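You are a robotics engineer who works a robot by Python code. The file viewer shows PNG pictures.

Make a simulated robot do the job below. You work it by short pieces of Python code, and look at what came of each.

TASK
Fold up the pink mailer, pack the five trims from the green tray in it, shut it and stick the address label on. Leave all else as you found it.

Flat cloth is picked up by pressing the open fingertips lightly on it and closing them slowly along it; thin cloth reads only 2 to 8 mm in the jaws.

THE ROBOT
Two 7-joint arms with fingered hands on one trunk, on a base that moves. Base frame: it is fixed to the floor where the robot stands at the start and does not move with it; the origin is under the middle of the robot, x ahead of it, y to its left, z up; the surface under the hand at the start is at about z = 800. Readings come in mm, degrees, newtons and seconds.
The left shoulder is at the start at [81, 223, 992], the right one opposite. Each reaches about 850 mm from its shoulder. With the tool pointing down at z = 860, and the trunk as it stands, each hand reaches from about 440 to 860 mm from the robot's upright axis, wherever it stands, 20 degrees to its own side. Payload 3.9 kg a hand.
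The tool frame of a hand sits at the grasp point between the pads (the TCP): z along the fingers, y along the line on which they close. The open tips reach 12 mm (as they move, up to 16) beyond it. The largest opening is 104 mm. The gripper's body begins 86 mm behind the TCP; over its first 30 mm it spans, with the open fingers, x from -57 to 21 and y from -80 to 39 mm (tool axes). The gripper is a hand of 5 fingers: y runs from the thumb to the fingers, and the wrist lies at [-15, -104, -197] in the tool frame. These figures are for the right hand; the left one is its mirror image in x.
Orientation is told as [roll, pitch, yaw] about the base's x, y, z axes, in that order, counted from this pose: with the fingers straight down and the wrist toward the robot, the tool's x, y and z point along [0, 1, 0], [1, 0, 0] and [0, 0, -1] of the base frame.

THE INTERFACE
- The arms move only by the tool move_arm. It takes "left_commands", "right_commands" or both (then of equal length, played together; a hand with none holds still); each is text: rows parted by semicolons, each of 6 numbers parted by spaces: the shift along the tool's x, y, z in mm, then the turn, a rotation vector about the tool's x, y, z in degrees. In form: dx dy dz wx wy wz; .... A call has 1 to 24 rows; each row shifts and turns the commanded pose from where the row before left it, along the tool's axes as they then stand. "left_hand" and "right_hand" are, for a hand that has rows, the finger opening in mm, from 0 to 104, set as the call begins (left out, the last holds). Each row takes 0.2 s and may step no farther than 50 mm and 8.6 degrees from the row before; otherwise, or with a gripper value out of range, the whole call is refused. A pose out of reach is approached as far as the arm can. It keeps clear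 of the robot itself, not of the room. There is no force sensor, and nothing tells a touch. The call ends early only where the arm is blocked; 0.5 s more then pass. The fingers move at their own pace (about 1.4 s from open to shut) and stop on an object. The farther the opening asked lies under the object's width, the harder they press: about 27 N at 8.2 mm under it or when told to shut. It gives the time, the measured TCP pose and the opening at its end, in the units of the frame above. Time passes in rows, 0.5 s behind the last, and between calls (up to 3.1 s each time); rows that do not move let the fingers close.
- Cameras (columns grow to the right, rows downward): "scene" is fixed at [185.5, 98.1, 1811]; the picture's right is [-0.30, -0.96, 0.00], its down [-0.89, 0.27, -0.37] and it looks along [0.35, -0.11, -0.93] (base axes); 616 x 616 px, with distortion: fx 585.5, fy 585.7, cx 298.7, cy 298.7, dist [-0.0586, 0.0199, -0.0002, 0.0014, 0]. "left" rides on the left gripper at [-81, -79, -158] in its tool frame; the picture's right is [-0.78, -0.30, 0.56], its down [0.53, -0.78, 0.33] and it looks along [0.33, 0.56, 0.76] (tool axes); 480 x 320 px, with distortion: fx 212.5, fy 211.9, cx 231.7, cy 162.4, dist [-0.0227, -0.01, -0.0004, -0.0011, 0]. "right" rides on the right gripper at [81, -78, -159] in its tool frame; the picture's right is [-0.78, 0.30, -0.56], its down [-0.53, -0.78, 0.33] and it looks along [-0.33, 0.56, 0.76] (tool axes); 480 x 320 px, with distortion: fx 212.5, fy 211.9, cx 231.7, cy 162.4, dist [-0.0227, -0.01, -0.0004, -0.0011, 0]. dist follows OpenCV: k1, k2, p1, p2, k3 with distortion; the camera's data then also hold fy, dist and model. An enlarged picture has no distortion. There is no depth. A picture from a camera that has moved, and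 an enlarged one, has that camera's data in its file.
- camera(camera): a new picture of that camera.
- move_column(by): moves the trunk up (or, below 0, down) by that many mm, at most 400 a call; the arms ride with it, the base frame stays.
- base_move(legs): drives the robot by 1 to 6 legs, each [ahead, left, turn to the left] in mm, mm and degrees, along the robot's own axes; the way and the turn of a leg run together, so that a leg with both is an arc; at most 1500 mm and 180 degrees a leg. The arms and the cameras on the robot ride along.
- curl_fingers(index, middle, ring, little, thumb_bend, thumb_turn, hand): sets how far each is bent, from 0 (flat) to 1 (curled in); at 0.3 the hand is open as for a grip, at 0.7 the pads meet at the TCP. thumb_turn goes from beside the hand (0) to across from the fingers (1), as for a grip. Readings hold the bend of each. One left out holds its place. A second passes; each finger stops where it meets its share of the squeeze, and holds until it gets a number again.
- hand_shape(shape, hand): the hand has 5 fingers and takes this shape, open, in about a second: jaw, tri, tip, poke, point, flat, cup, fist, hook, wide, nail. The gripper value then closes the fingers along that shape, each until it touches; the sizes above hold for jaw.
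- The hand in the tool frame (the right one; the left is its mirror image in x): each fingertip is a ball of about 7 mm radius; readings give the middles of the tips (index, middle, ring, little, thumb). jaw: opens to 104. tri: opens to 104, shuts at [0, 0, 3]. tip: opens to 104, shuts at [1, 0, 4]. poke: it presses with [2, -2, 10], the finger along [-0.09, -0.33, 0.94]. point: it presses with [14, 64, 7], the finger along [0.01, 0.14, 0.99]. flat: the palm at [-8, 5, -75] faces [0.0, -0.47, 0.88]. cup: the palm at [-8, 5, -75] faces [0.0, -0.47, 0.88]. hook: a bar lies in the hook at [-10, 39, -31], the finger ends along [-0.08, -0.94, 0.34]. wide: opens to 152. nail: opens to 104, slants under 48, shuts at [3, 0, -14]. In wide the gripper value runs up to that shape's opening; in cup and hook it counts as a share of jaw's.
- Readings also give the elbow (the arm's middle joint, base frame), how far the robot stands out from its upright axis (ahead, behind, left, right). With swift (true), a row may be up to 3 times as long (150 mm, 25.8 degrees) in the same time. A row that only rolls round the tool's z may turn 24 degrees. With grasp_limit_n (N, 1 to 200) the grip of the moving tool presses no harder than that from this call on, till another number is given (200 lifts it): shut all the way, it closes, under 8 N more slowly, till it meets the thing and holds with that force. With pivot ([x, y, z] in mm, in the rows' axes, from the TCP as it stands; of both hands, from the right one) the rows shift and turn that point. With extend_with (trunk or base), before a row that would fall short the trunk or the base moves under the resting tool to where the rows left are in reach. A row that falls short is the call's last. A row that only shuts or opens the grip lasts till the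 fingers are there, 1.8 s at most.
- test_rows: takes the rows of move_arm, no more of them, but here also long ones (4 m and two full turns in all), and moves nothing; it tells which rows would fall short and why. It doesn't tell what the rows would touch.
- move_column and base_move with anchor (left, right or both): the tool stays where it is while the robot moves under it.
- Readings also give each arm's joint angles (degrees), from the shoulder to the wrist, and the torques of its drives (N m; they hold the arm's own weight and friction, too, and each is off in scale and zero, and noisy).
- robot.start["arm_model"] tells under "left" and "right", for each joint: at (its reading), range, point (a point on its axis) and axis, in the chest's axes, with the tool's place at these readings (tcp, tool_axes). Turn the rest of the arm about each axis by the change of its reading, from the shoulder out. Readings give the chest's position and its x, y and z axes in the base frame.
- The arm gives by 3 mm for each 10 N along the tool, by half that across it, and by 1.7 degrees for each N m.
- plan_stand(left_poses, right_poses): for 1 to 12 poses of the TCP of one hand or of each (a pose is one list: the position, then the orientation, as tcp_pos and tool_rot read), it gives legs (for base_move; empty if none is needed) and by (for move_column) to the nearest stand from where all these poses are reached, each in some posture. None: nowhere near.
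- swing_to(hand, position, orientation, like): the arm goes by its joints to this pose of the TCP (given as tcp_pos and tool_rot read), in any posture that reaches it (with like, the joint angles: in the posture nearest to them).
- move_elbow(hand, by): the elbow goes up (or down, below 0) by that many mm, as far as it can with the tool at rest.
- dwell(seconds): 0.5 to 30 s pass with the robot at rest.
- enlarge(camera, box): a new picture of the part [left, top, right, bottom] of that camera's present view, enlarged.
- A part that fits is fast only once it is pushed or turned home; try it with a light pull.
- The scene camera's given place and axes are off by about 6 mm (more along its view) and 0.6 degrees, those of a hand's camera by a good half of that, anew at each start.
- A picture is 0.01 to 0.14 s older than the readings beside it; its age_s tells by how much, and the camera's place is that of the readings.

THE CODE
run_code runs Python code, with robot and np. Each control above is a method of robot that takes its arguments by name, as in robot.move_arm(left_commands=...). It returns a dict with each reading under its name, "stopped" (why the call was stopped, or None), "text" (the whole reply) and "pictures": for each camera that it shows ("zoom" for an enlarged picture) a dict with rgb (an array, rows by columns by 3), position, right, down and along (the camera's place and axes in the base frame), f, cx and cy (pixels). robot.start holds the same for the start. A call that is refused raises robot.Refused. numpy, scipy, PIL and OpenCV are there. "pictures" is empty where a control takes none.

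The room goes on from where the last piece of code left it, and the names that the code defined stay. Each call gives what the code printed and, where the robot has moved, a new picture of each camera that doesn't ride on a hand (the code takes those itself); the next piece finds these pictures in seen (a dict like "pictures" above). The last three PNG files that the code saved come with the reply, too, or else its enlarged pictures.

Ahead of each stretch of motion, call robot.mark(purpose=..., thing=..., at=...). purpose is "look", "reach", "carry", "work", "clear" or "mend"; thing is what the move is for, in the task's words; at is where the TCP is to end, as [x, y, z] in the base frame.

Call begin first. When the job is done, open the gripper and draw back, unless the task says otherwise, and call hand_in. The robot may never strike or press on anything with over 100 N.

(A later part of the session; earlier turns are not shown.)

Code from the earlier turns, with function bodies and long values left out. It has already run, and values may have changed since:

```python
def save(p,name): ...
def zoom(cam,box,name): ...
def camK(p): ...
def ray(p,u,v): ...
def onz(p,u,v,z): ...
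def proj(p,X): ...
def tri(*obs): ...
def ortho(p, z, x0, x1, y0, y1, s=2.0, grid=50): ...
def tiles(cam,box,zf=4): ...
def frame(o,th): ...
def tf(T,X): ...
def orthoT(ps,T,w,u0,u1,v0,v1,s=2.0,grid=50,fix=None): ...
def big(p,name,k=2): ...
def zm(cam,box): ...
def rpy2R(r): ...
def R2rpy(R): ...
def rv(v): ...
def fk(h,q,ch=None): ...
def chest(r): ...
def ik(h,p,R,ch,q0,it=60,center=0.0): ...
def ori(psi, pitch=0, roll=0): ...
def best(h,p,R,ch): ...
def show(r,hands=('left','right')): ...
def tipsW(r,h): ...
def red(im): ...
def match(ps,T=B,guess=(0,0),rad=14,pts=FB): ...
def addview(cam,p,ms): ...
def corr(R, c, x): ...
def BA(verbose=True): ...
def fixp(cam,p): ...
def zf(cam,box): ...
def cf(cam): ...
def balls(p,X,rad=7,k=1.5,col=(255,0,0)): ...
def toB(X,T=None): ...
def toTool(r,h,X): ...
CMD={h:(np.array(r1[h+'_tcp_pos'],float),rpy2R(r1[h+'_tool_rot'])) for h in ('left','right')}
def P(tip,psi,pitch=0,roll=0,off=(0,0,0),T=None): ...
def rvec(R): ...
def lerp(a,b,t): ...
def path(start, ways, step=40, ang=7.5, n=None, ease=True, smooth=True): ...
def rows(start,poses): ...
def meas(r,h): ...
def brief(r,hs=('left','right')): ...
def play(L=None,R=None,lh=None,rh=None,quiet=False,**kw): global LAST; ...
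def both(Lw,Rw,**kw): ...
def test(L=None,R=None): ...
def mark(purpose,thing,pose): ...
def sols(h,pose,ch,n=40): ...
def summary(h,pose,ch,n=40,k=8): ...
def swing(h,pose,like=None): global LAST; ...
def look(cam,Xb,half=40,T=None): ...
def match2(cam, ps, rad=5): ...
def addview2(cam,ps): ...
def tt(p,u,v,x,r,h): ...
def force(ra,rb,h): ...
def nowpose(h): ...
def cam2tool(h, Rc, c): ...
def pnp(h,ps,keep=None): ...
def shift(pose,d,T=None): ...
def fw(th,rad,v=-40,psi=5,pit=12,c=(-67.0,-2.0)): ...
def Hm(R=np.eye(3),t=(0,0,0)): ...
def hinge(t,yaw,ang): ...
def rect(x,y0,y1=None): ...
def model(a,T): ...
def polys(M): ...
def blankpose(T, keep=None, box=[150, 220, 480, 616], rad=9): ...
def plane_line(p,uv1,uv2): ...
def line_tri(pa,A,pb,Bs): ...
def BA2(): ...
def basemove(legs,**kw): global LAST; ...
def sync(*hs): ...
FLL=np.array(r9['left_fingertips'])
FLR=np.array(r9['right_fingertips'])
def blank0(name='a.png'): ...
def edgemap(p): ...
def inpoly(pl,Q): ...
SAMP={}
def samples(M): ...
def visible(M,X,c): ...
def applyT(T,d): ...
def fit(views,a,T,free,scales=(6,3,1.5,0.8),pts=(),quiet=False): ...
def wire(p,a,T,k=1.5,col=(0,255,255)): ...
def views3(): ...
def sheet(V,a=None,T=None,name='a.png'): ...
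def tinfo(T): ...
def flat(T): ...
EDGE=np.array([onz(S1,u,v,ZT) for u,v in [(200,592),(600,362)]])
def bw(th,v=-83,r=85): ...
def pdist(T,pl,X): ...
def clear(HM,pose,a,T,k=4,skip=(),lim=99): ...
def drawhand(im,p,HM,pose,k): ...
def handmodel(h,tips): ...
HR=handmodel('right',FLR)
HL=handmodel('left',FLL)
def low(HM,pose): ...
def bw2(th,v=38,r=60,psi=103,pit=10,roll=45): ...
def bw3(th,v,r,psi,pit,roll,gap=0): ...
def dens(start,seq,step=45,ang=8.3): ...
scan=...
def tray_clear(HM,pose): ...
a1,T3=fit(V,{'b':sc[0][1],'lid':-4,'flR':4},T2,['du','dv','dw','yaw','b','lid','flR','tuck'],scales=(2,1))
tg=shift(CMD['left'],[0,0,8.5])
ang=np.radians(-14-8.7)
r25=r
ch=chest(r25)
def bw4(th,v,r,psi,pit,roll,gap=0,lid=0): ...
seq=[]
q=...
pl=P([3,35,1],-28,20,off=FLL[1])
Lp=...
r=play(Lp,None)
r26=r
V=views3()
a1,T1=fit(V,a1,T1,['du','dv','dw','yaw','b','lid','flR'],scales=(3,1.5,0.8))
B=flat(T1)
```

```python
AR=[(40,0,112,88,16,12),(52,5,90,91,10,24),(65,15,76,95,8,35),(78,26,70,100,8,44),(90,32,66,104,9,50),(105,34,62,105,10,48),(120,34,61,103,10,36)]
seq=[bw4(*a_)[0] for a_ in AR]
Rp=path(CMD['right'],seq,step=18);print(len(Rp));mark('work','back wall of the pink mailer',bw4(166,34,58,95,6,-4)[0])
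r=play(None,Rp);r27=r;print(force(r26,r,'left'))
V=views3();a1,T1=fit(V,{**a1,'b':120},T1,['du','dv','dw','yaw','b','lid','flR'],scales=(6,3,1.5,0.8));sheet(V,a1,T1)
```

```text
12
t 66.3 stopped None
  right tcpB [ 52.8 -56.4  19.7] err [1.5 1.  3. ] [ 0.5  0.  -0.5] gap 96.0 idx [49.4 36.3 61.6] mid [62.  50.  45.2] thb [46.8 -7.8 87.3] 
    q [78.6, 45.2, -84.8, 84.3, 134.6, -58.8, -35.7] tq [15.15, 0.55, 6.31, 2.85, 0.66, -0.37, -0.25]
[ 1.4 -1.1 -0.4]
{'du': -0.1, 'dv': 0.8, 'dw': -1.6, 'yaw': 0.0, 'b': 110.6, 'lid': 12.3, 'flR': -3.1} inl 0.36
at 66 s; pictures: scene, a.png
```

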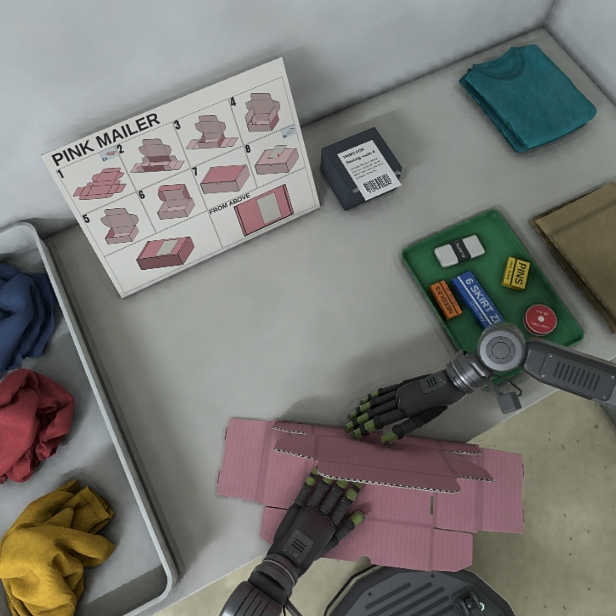

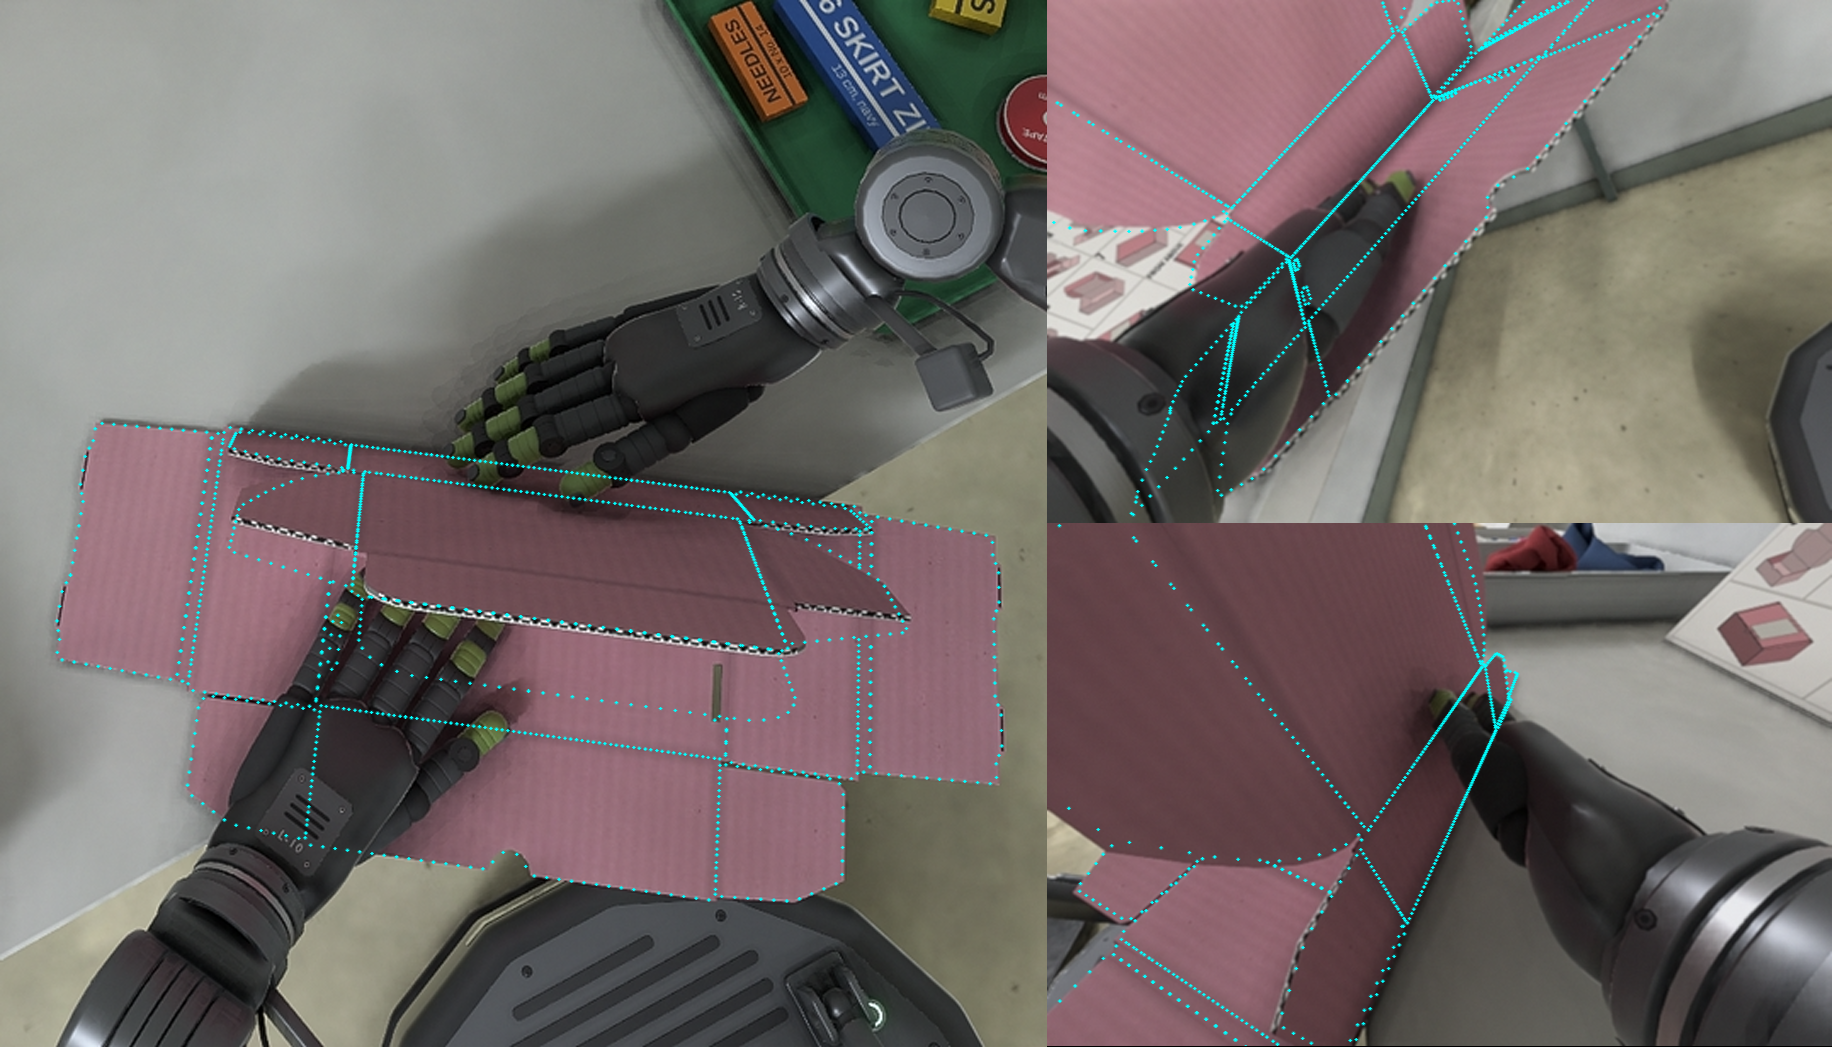

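```python
seq=[bw4(*a_)[0] for a_ in [(135,34,56,100,7,22,-2),(150,34,54,97,5,8,-3),(160,34,53,95,4,0,-3),(168,34,52,95,4,-4,-3)]]
print(toB(seq[-1][0]+FLR@seq[-1][1].T))
Rp=path(CMD['right'],seq,step=14);print(len(Rp))
r=play(None,Rp);r28=r;print(force(r26,r,'left'),force(r27,r,'right'))
SBOX=[190,300,506,616]
V=views3();sc=scan(V,{'lid':-1,'flR':4},T1,'b',range(135,175,2));print(sc)
a1,T1=fit(V,{'b':sc[0][1],'lid':-1,'flR':4},T1,['du','dv','dw','yaw','b','lid'],scales=(3,1.5,0.8));sheet(V,a1,T1)
```

```text
[[19.1 34.  16.1]
 [41.7 46.3 13.1]
 [63.7 39.5 19.1]
 [87.2 18.1 31.1]
 [-6.5 -9.6 33.4]]
7
t 68.6 stopped None
  right tcpB [ 43.7 -55.3  -1. ] err [ 1.9  3.4 13.7] [ 4.2 -0.2 -0.6] gap 0.2 idx [25.5 35.8 37.1] mid [45.7 48.4 34.7] thb [ 0.6 -7.  54.4] 
    q [90.4, 52.0, -101.8, 116.5, 68.3, -32.3, 10.1] tq [4.1, -3.64, -2.46, 3.16, 0.19, -2.69, -0.89]
[ 0.9 -0.1 -0.2] [ 2.  -9.  28.8]
[(116, 145), (54, 147), (45, 143)]
{'du': -0.1, 'dv': -0.0, 'dw': 0.2, 'yaw': -0.1, 'b': 145.0, 'lid': 15.9} inl 0.36
at 69 s; pictures: scene, a.png
```

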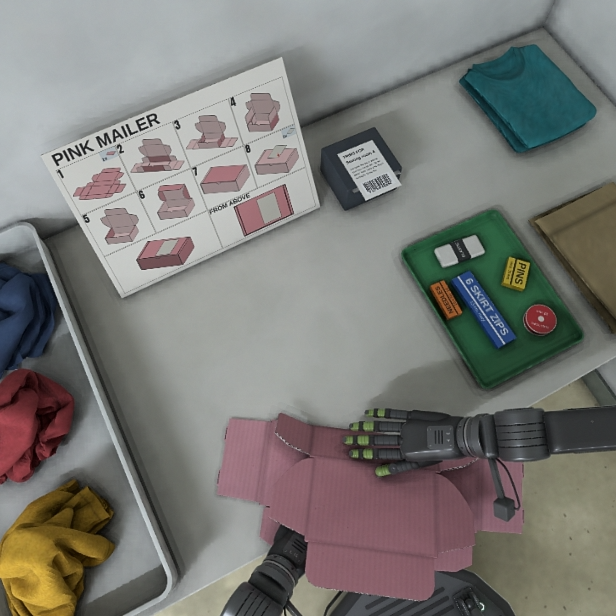

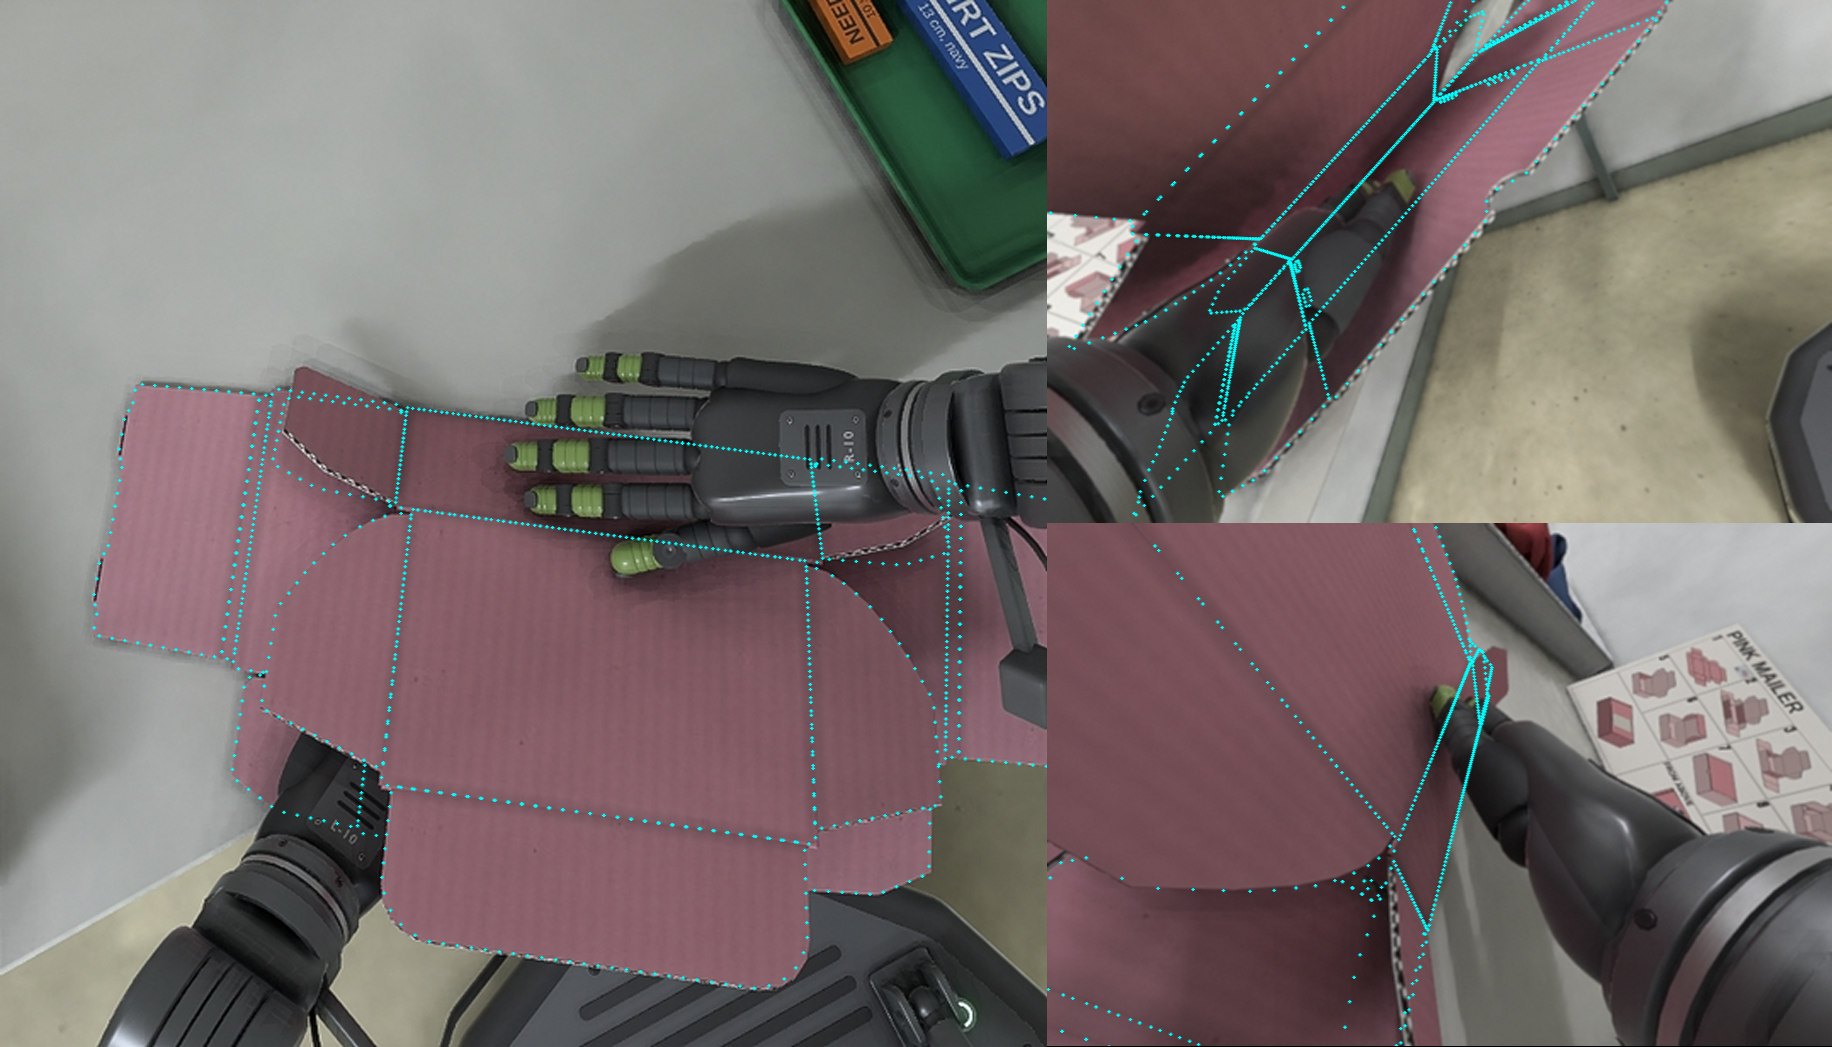

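```python
seq=[bw4(*a_)[0] for a_ in [(145,32,56,98,6,12,4),(120,28,61,101,9,32,4),(95,22,66,100,9,42,4),(70,12,76,95,8,35,4)]]
Rp=path(CMD['right'],seq,step=25);mark('clear','back wall of the pink mailer',seq[-1])
r=play(None,Rp);r29=r
SBOX=[190,270,526,606]
V=views3();sc=scan(V,{'lid':3,'flR':4},T1,'b',range(60,120,2));print(sc)
a1,T1=fit(V,{'b':sc[0][1],'lid':3,'flR':4},T1,['du','dv','dw','yaw','b','lid','eBL','eBR','flR'],scales=(3,1.5,0.8));sheet(V,a1,T1)
print(clear(HR,meas(r,'right'),a1,B,3))
```

```text
t 71.3 stopped None
  right tcpB [122.6 -80.4  23.2] err [ 2.   0.1 -0.1] [ 0.2 -0.  -0.2] gap 95.9 idx [126.4  11.2  60.9] mid [143.4  24.9  45.8] thb [117.  -32.3  90.5] 
    q [82.8, 46.9, -88.3, 74.9, 138.5, -62.0, -38.9] tq [18.02, 1.56, 6.91, 1.62, 0.87, 0.3, -0.01]
[(311, 74), (229, 72), (203, 76)]
{'du': -0.5, 'dv': 0.0, 'dw': -0.1, 'yaw': 0.0, 'b': 72.7, 'lid': 4.9, 'eBL': -7.2, 'eBR': -5.6, 'flR': 7.1} inl 0.39
[(13.5, 'th3', 'lid', 'out', (30, -31)), (18.2, 'th2', 'lid', 'out', (36, -53)), (28.4, 'thenar', 'lid', 'out', (42, -78))]
at 71 s; pictures: scene, a.png
```

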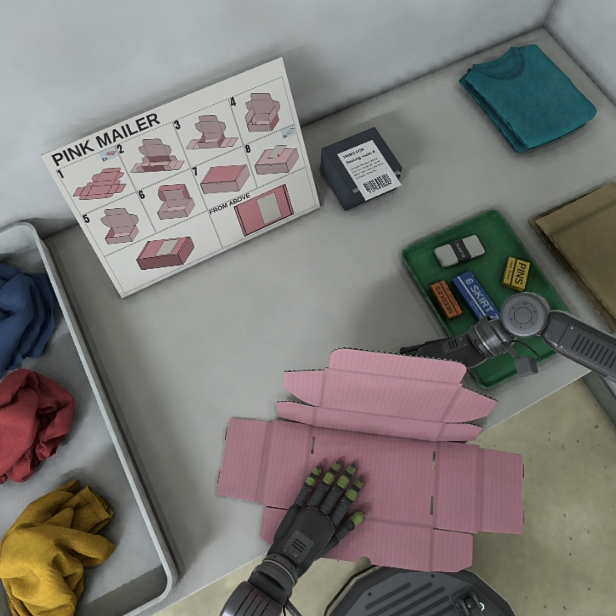

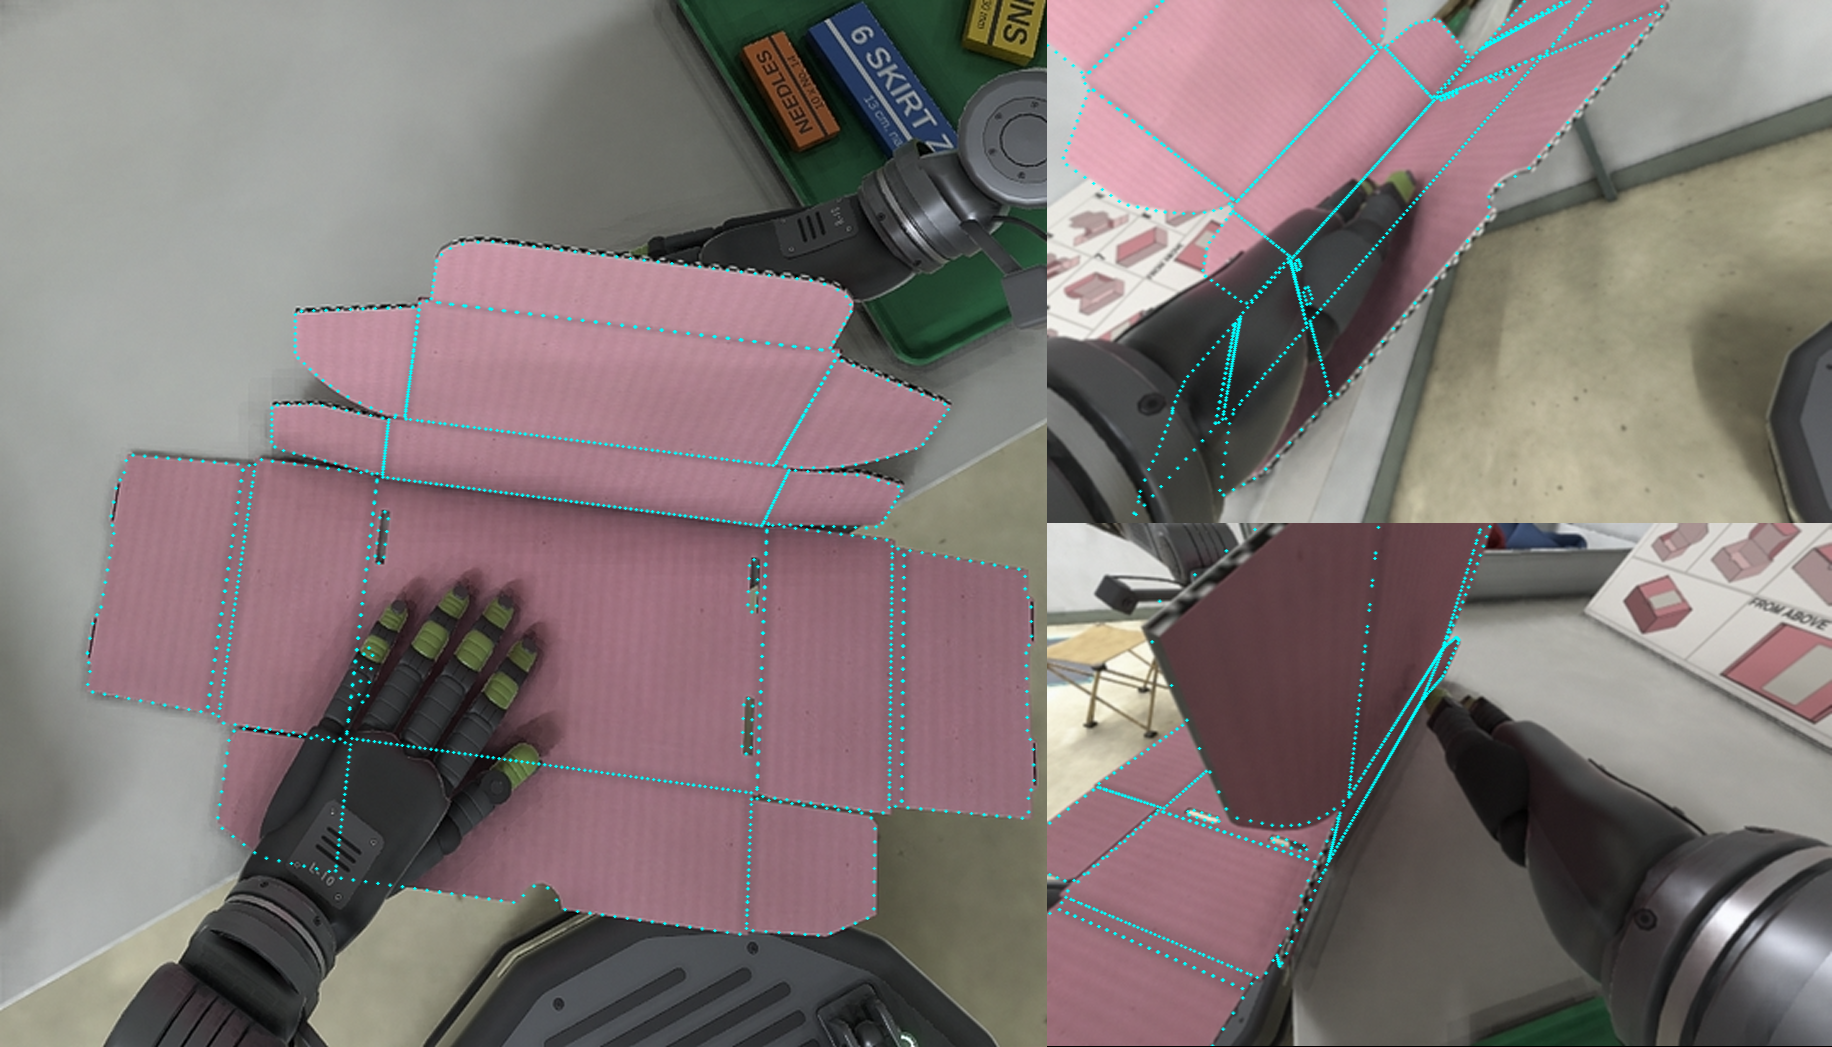

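```python
B=flat(T1);ST=dict(a1)
def mind(HM,pose,a,T,only):
    C,Rr,N=HM;X=C@pose[1].T+pose[0];M=model(a,T);best=(99,)
    for nm in only:
        d,_=pdist(*M[nm],X);d=d-Rr-0.9;i=d.argmin()
        if d[i]<best[0]: best=(round(float(d[i]),1),N[i],nm)
    return best
out=[]
for psi in (75,85,95):
  for pit in (-15,-25,-35):
    for roll in (0,8,16):
      for u in (10,16,22,28):
        ps=P([u,-10,8],psi,pit,roll,off=FLR[1])
        d1=min(mind(HR,ps,{**ST,'f':f},B,('f','eFR')) for f in (90,105,115,125,135,144));d2=mind(HR,ps,ST,B,('b','lid','eBR','flR','tuck'))
        out.append((min(d1[0],d2[0]),psi,pit,roll,u,d1,d2,toB(ps[0]+FLR@ps[1].T)[:4,2]))
out.sort(key=lambda x:-x[0])
for o in out[:8]: print(o)
for o in [o for o in out if o[2]==-25][:3]: print(o)
ch=chest(r29)
for psi,pit in [(-20,30),(-35,30),(-45,30)]:
    pl=P([-118,5,-12],psi,pit,off=FLL[1]);q,e,m,pts=ik('left',pl[0],pl[1],ch,r29['left_joint angles']);print(psi,q.round(),round(e,1),toB(pts[3]),toB(pl[0]+FLL@pl[1].T).tolist())
```

```text
(4.6, 75, -35, 16, 16, (4.6, 'idx2', 'f'), (7.5, 'lit3', 'b'), array([24.2,  8. , 10.6, 26.5]))
(3.9, 85, -25, 16, 16, (4.0, 'th3', 'f'), (3.9, 'lit3', 'b'), array([23.2,  8. ,  9.8, 23.4]))
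(3.0, 75, -25, 16, 22, (4.8, 'th3', 'f'), (3.0, 'lit3', 'b'), array([23.2,  8. ,  9.8, 23.4]))
(2.8, 85, -35, 8, 22, (3.3, 'th3', 'f'), (2.8, 'lit3', 'b'), array([21.3,  8. , 13.8, 33.4]))
(2.5, 95, -35, 8, 16, (2.5, 'th3', 'f'), (5.9, 'lit3', 'b'), array([21.3,  8. , 13.8, 33.4]))
(2.2, 75, -25, 16, 16, (2.2, 'th3', 'f'), (8.7, 'lit3', 'b'), array([23.2,  8. ,  9.8, 23.4]))
(2.0, 85, -35, 16, 16, (6.5, 'idx2', 'f'), (2.0, 'wrist', 'tuck'), array([24.2,  8. , 10.6, 26.5]))
(1.9, 75, -35, 8, 22, (1.9, 'th3', 'f'), (6.7, 'lit3', 'b'), array([21.3,  8. , 13.8, 33.4]))
(3.9, 85, -25, 16, 16, (4.0, 'th3', 'f'), (3.9, 'lit3', 'b'), array([23.2,  8. ,  9.8, 23.4]))
(3.0, 75, -25, 16, 22, (4.8, 'th3', 'f'), (3.0, 'lit3', 'b'), array([23.2,  8. ,  9.8, 23.4]))
(2.2, 75, -25, 16, 16, (2.2, 'th3', 'f'), (8.7, 'lit3', 'b'), array([23.2,  8. ,  9.8, 23.4]))
-20 [ -6.  62. -39. 133.  13. -11.  21.] 0.1 [-641.7  211.   118.4] [[-136.11586427254326, -10.75409785878185, -17.44737205583715], [-117.99999999999999, 4.999999999999993, -12.0], [-119.30700376249854, 29.10045701458867, -13.195706005997522], [-135.5451157317015, 58.103304094787575, -16.18545196815319], [-188.14138588814228, -24.382196406293808, -12.84410901706326]]
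-35 [  73.   70. -120.  124.   59.   12.  -11.] 0.0 [-536.9  299.9  219.7] [[-139.57604173065855, -5.528559299456187, -17.44737205583715], [-117.99999999999997, 5.000000000000013, -12.0], [-113.02481141820417, 28.617531321516, -13.195706005997522], [-121.2031339528794, 60.83486298632955, -16.18545196815319], [-193.35604813795592, -5.227095824200642, -12.84410901706326]]
-45 [ 28.  67. -60. 117. 130. -26. -89.] 0.0 [-578.9  265.3  151.3] [[-141.07651831147626, -1.6219664983587319, -17.44737205583715], [-118.0, 4.999999999999999, -12.0], [-108.99925443697676, 27.394795521659464, -13.195706005997522], [-111.4588489428734, 60.54282433105229, -16.18545196815319], [-193.98713699531766, 8.01371717686598, -12.84410901706326]]
at 71 s; pictures: none, as the robot has not moved
```

```python
def pathclear(HM,seq,a,T,skip=()):
    only=[k for k in SAMP if not k.startswith('slot') and k not in skip]
    return [mind(HM,p_,a,T,only) for p_ in seq]
hold=P([17,-8,1.5],85,-25,16,off=FLR[1])
pR=[P([150,-120,50],92,5,30,off=FLR[1]),P([120,-215,60],86,-8,20,off=FLR[1]),P([20,-205,60],85,-18,16,off=FLR[1]),P([17,-40,30],85,-25,16,off=FLR[1]),shift(hold,[0,0,14])]
pL=[shift(CMD['left'],[-3,0,26]),P([-156,8,24],-30,24,off=FLL[1]),P([-158,5,-16],-30,30,off=FLL[1]),P([-116,5,-14],-30,30,off=FLL[1])]
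Rp=path(CMD['right'],pR,step=40);Lp=path(CMD['left'],pL,step=25,n=len(Rp))
Rp+=[shift(hold,[0,0,6]),hold]
print(len(Rp),pathclear(HR,Rp,ST,B));print(pathclear(HL,Lp,ST,B));print([tray_clear(HR,p_) for p_ in Rp]);test(Lp,Rp)
```

```text
17 [(12.4, 'th3', 'lid'), (13.1, 'th3', 'lid'), (17.6, 'th3', 'flR'), (26.9, 'th3', 'flR'), (26.6, 'idx3', 'eBR'), (31.5, 'idx3', 'eBR'), (40.6, 'mid3', 'eBR'), (39.4, 'mid3', 'eBR'), (50.0, 'ring3', 'eBR'), (34.9, 'lit3', 'eBR'), (18.2, 'lit3', 'eBR'), (13.1, 'lit3', 'eBR'), (10.1, 'lit3', 'b'), (7.0, 'lit3', 'b'), (5.2, 'lit3', 'b'), (-0.9, 'mid3', 'base'), (-6.9, 'mid3', 'base')]
[(0.1, 'idx3', 'base'), (14.0, 'idx3', 'base'), (14.6, 'idx3', 'base'), (14.2, 'idx3', 'base'), (13.7, 'idx3', 'f'), (13.3, 'idx3', 'f'), (12.8, 'idx3', 'f'), (14.2, 'idx3', 'f'), (15.8, 'ring3', 'f'), (15.2, 'ring3', 'f'), (10.2, 'ring3', 'f'), (12.9, 'ring3', 'f'), (10.1, 'ring3', 'f'), (7.7, 'mid3', 'f'), (7.3, 'mid2', 'f')]
[64.1, 57.1, 52.2, 42.2, 41.5, 50.4, None, None, None, None, None, None, None, None, None, None, None]
every row is in reach
left fingertips at the last pose, as now bent (base frame): [[116.0, 6.0, 787.0], [141.0, 11.0, 787.0], [154.0, 31.0, 787.0], [157.0, 64.0, 786.0], [66.0, 26.0, 786.0]]
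right fingertips at the last pose, as now bent (base frame): [[235.0, -54.0, 817.0], [256.0, -56.0, 803.0], [273.0, -73.0, 804.0], [290.0, -99.0, 818.0], [208.0, -69.0, 861.0]]
at 71 s; pictures: scene
```

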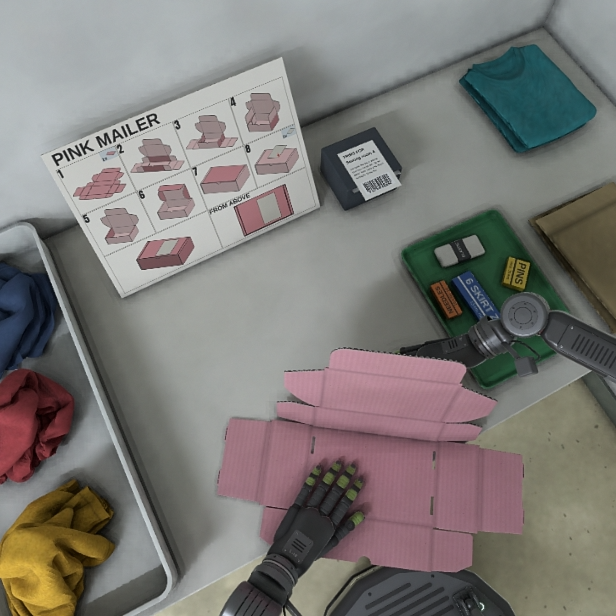

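```python
mark('reach','front wall of the pink mailer',Lp[-1])
r=play(Lp,Rp);r30=r
V=views3();a1,T1=fit(V,ST,T1,['du','dv','dw','yaw','b','lid','eBL','eBR','f'],scales=(3,1.5,0.8));sheet(V,a1,T1)
```

```text
t 75.3 stopped None
  left tcpB [-192.4   36.9  -85.6] err [-0.4 -0.2 -1.2] [-0.2  0.2 -0.1] gap 0.0 idx [-137.4   -7.4  -18.6] mid [-115.4    5.   -16.3] thb [-190.6  -11.7  -15.8] 
    q [29.4, 71.1, -73.3, 126.7, 41.8, 1.1, 0.5] tq [4.7, 8.44, 5.11, 4.12, 0.12, 1.13, -0.06]
  right tcpB [   4.8 -111.2   35. ] err [0.  0.7 4.5] [ 0.7 -0.5 -0.2] gap 95.9 idx [ -3.1 -13.2  22.1] mid [16.8 -5.4  8.4] thb [-21.9 -38.8  65.2] 
    q [92.2, 44.1, -90.3, 108.4, 98.3, -71.6, 11.6] tq [13.29, -0.25, 5.62, 1.04, -0.01, 0.41, 0.05]
{'du': -1.8, 'dv': 0.3, 'dw': 3.4, 'yaw': 0.1, 'b': 71.8, 'lid': 4.2, 'eBL': -7.5, 'eBR': -3.8, 'f': 1.6} inl 0.37
at 75 s; pictures: scene, a.png
```

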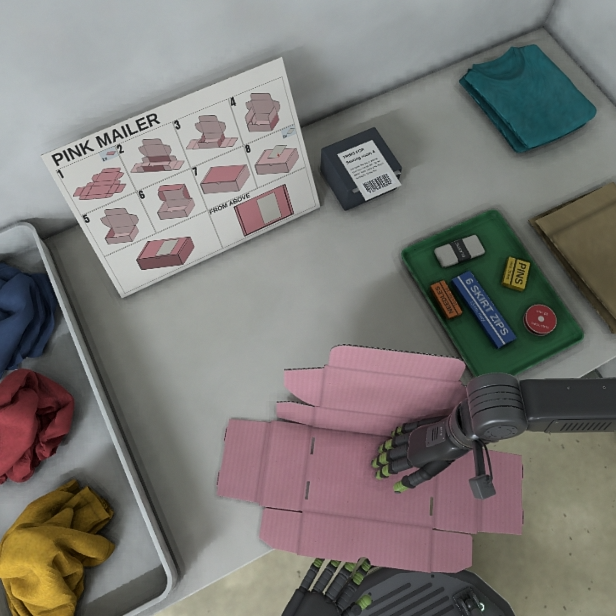

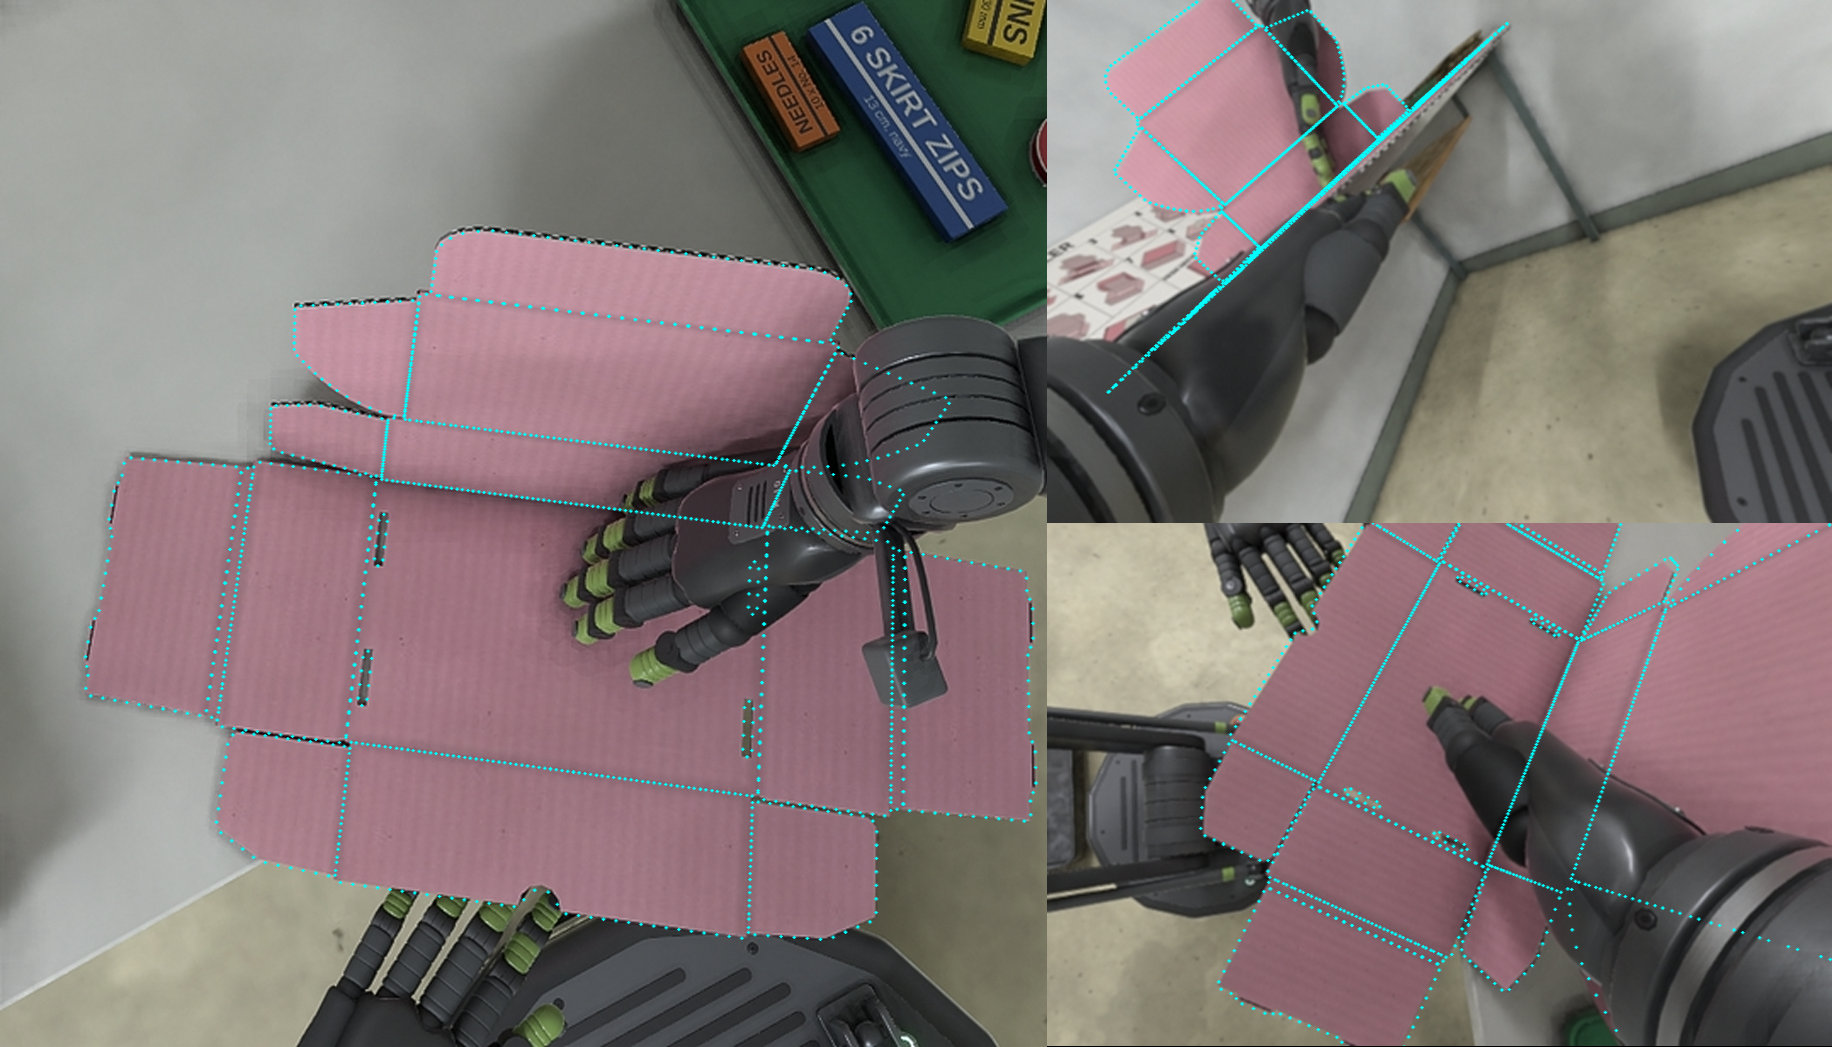

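```python
B=flat(T1)
def fw2(th,v,r,psi,pit,gap=0):
    t=np.radians(th);o=40;a={**ST,'f':th}
    mk=lambda o:P([-69-r*np.cos(t)-o*np.sin(t),v,1+r*np.sin(t)-o*np.cos(t)],psi,pit,0,off=FLL[1])
    for i in range(3): o-=mind(HL,mk(o),a,B,('f','eFL','eFR'))[0]-gap
    return mk(o),mind(HL,mk(o),a,B,('f','eFL','eFR'))
def hh(HA,pa,HB,pb):
    XA=HA[0]@pa[1].T+pa[0];XB=HB[0]@pb[1].T+pb[0];D=np.linalg.norm(XA[:,None]-XB[None],axis=2)-HA[1][:,None]-HB[1][None];i,j=np.unravel_index(D.argmin(),D.shape);return round(float(D[i,j]),1),HA[2][i],HB[2][j]
seq=[];q=r30['left_joint angles'];ch=chest(r30)
for a_ in [(2,3,47,-30,30),(15,2,46,-29,30),(35,1,46,-28,28),(55,0,46,-27,25),(75,0,47,-26,22),(95,0,48,-25,18,-1),(112,0,49,-24,15,-2),(126,0,50,-23,12,-3),(135,0,50,-22,11,-4),(140,0,50,-22,10,-4)]:
    ps,c=fw2(*a_);q,e,m,pts=ik('left',ps[0],ps[1],ch,q);seq.append(ps);print(a_[0],c,q.round(),round(e,1),hh(HL,ps,HR,meas(r30,'right')))
Lp=dens(CMD['left'],seq);test(L=Lp)
mark('work','front wall of the pink mailer',Lp[-1])
r=play(Lp,None);r31=r;print(force(r30,r,'right'))
V=views3();sc=scan(V,ST,T1,'f',range(100,150,2));print(sc)
a1,T1=fit(V,{**ST,'f':sc[0][1]},T1,['du','dv','dw','yaw','b','eFL','eFR','f'],scales=(3,1.5,0.8));sheet(V,a1,T1)
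```

```text
2 (-0.0, 'mid3', 'f') [ 27.  72. -70. 129.  42.  -1.   1.] 0.1 (106.1, 'mid3', 'idx3')
15 (-0.0, 'mid3', 'f') [ 21.  72. -62. 131.  42.  -4.   1.] 0.2 (103.1, 'mid3', 'idx3')
35 (0.0, 'ring3', 'f') [ 16.  72. -54. 135.  41. -11.   4.] 0.0 (94.7, 'mid3', 'th3')
55 (0.0, 'ring3', 'f') [ 17.  70. -50. 139.  41. -20.   8.] 0.1 (82.0, 'mid3', 'th3')
75 (-0.0, 'ring3', 'f') [ 21.  68. -48. 141.  43. -29.  10.] 0.0 (67.8, 'mid3', 'th3')
95 (-1.0, 'ring3', 'f') [ 28.  63. -48. 142.  46. -41.  12.] 0.0 (52.3, 'mid3', 'th3')
112 (-2.0, 'mid3', 'f') [ 32.  58. -48. 141.  46. -50.  14.] 0.0 (40.9, 'mid3', 'th3')
126 (-3.0, 'mid3', 'f') [ 36.  54. -49. 140.  47. -57.  15.] 0.0 (35.6, 'mid3', 'idx3')
135 (-4.0, 'mid3', 'f') [ 37.  52. -50. 139.  45. -59.  17.] 0.2 (27.2, 'mid3', 'idx3')
140 (-4.0, 'mid3', 'f') [ 38.  51. -50. 138.  46. -61.  17.] 0.1 (23.3, 'mid3', 'idx3')
every row is in reach
left fingertips at the last pose, as now bent (base frame): [[189.0, -33.0, 837.0], [213.0, -27.0, 836.0], [223.0, -6.0, 840.0], [222.0, 27.0, 848.0], [139.0, -25.0, 855.0]]
t 77.8 stopped None
  left tcpB [-135.2   27.1   -2.8] err [-4.7 -1.3 -0.4] [-0.1 -0.1  0.1] gap 0.0 idx [-57.3 -16.2  36.4] mid [-39.5  -1.1  29.4] thb [-106.   -29.3   53.8] 
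    q [39.0, 52.5, -52.6, 138.5, 45.2, -58.8, 18.0] tq [12.78, 2.41, 8.22, 2.87, -1.09, 2.42, -0.09]
[ 8.2  7.3 19.4]
[(-336, 102), (-338, 104), (-341, 110)]
{'du': 6.6, 'dv': 10.5, 'dw': -9.7, 'yaw': -2.6, 'b': 82.8, 'eFL': 233.9, 'eFR': -1.6, 'f': 101.6} inl 0.19
at 78 s; pictures: scene, a.png
```

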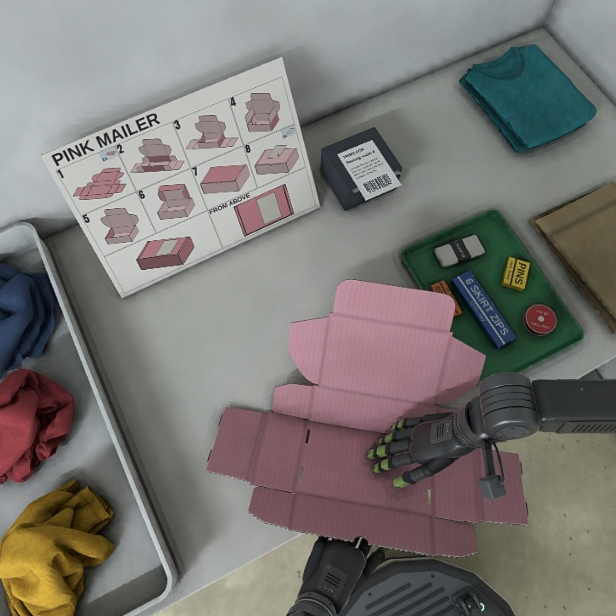

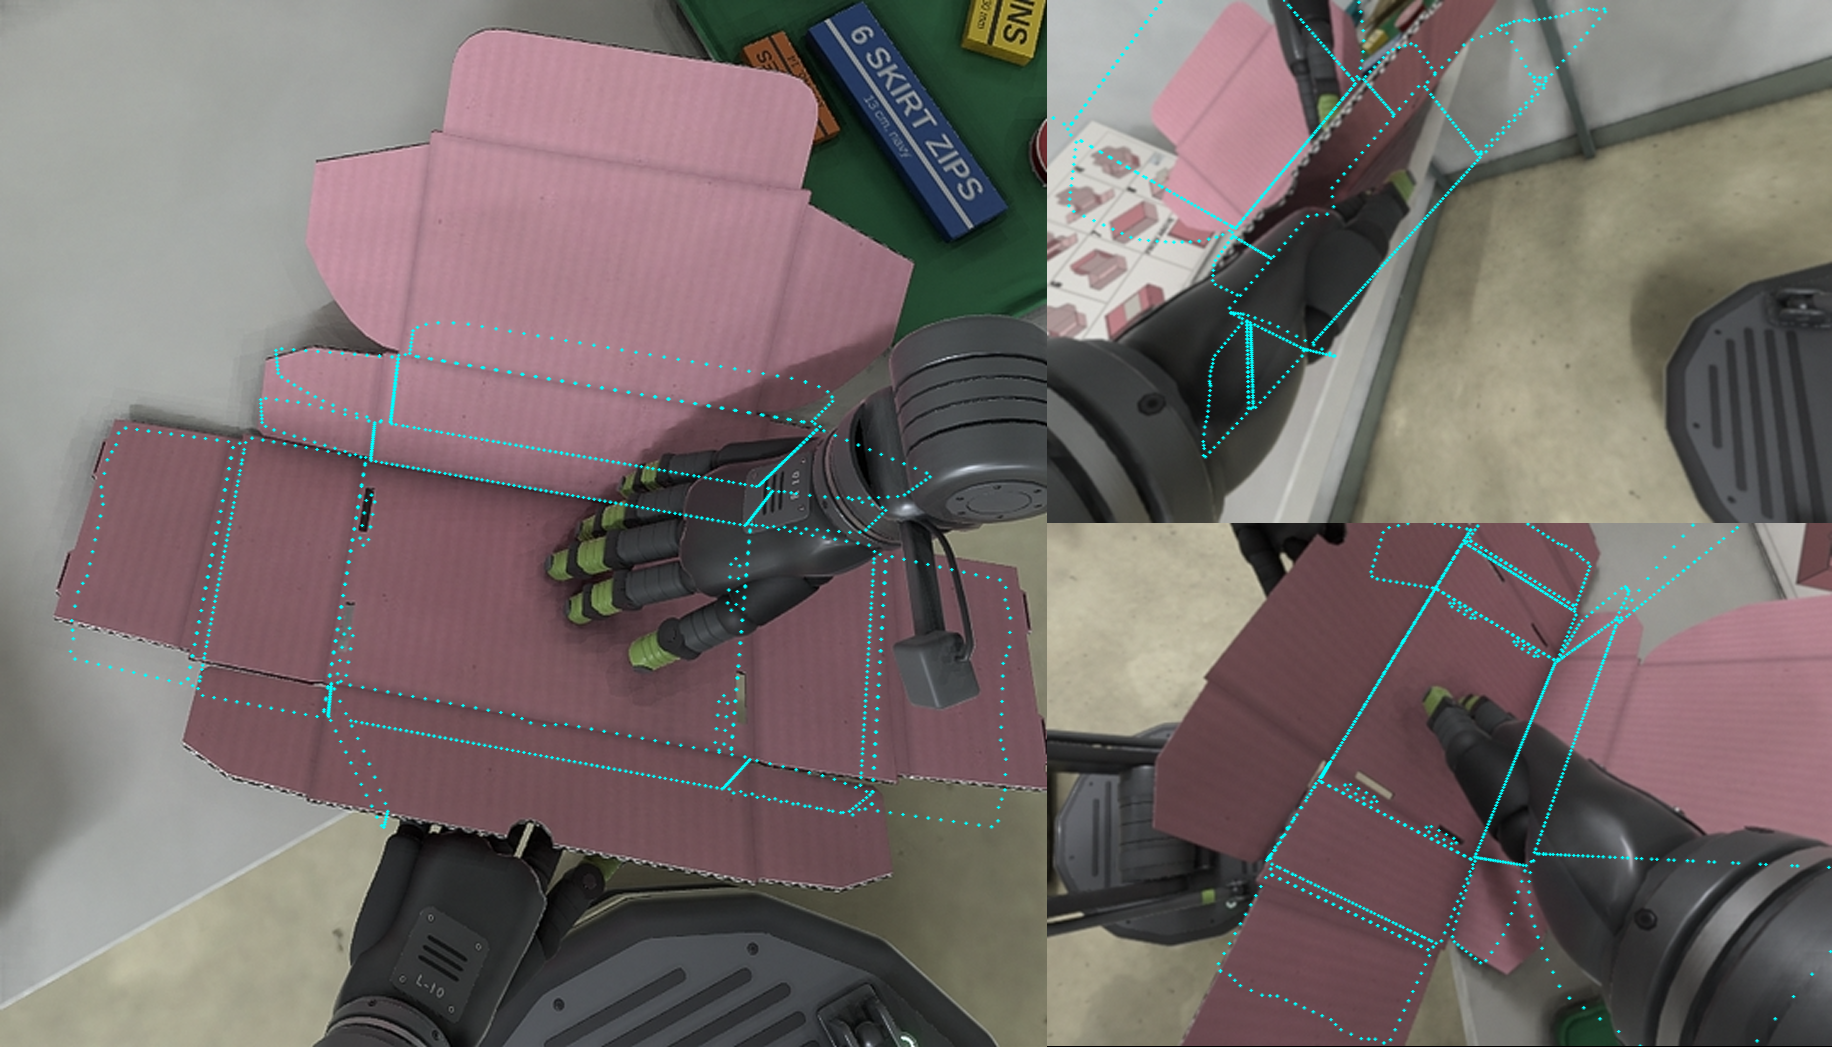

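```python
Tg=B@Hm(t=(72,0,2))@Hm(rv([0,0,-2])@rv([0,22,0]))@Hm(t=(-69,0,0))
a2,T2=fit(V,{**ST,'f':8},Tg,['du','dv','dw','yaw','ry','rx','b','f','lid'],scales=(8,4,2,1));sheet(V,a2,T2);tinfo(T2)
print(toB(tipsW(r31,'right')),r31['right_bend'],toB(tipsW(r31,'left')))
print(clear(handmodel('left',r31['left_fingertips']),meas(r31,'left'),a2,T2,4))
```

```text
{'du': 1.6, 'dv': 9.5, 'dw': 6.9, 'yaw': 0.1, 'ry': 4.9, 'rx': 1.0, 'b': 67.2, 'f': 5.7, 'lid': 4.2} inl 0.34
pose in B [12.5 11.6 33.7] [ 1.  26.9 -1.9]
[[  9.   -4.4  38.5]
 [ 31.    6.5  27.4]
 [ 50.6  -7.7  25.6]
 [ 75.5 -27.3  38. ]
 [-12.8 -34.6  78.3]] [0.0, 0.0, 0.0, 0.0, 0.7, 0.0] [[ -57.3  -16.2   36.4]
 [ -39.5   -1.1   29.4]
 [ -37.2   23.1   39.6]
 [ -51.3   51.8   46. ]
 [-106.   -29.3   53.8]]
[(11.1, 'ring3', 'base', 'out', (-47, 9)), (12.7, 'lit3', 'base', 'out', (-63, 37)), (13.0, 'ring2', 'base', 'out', (-64, 13)), (13.4, 'lit3', 'f', 'out', (-7, -37))]
at 78 s; pictures: a.png
```

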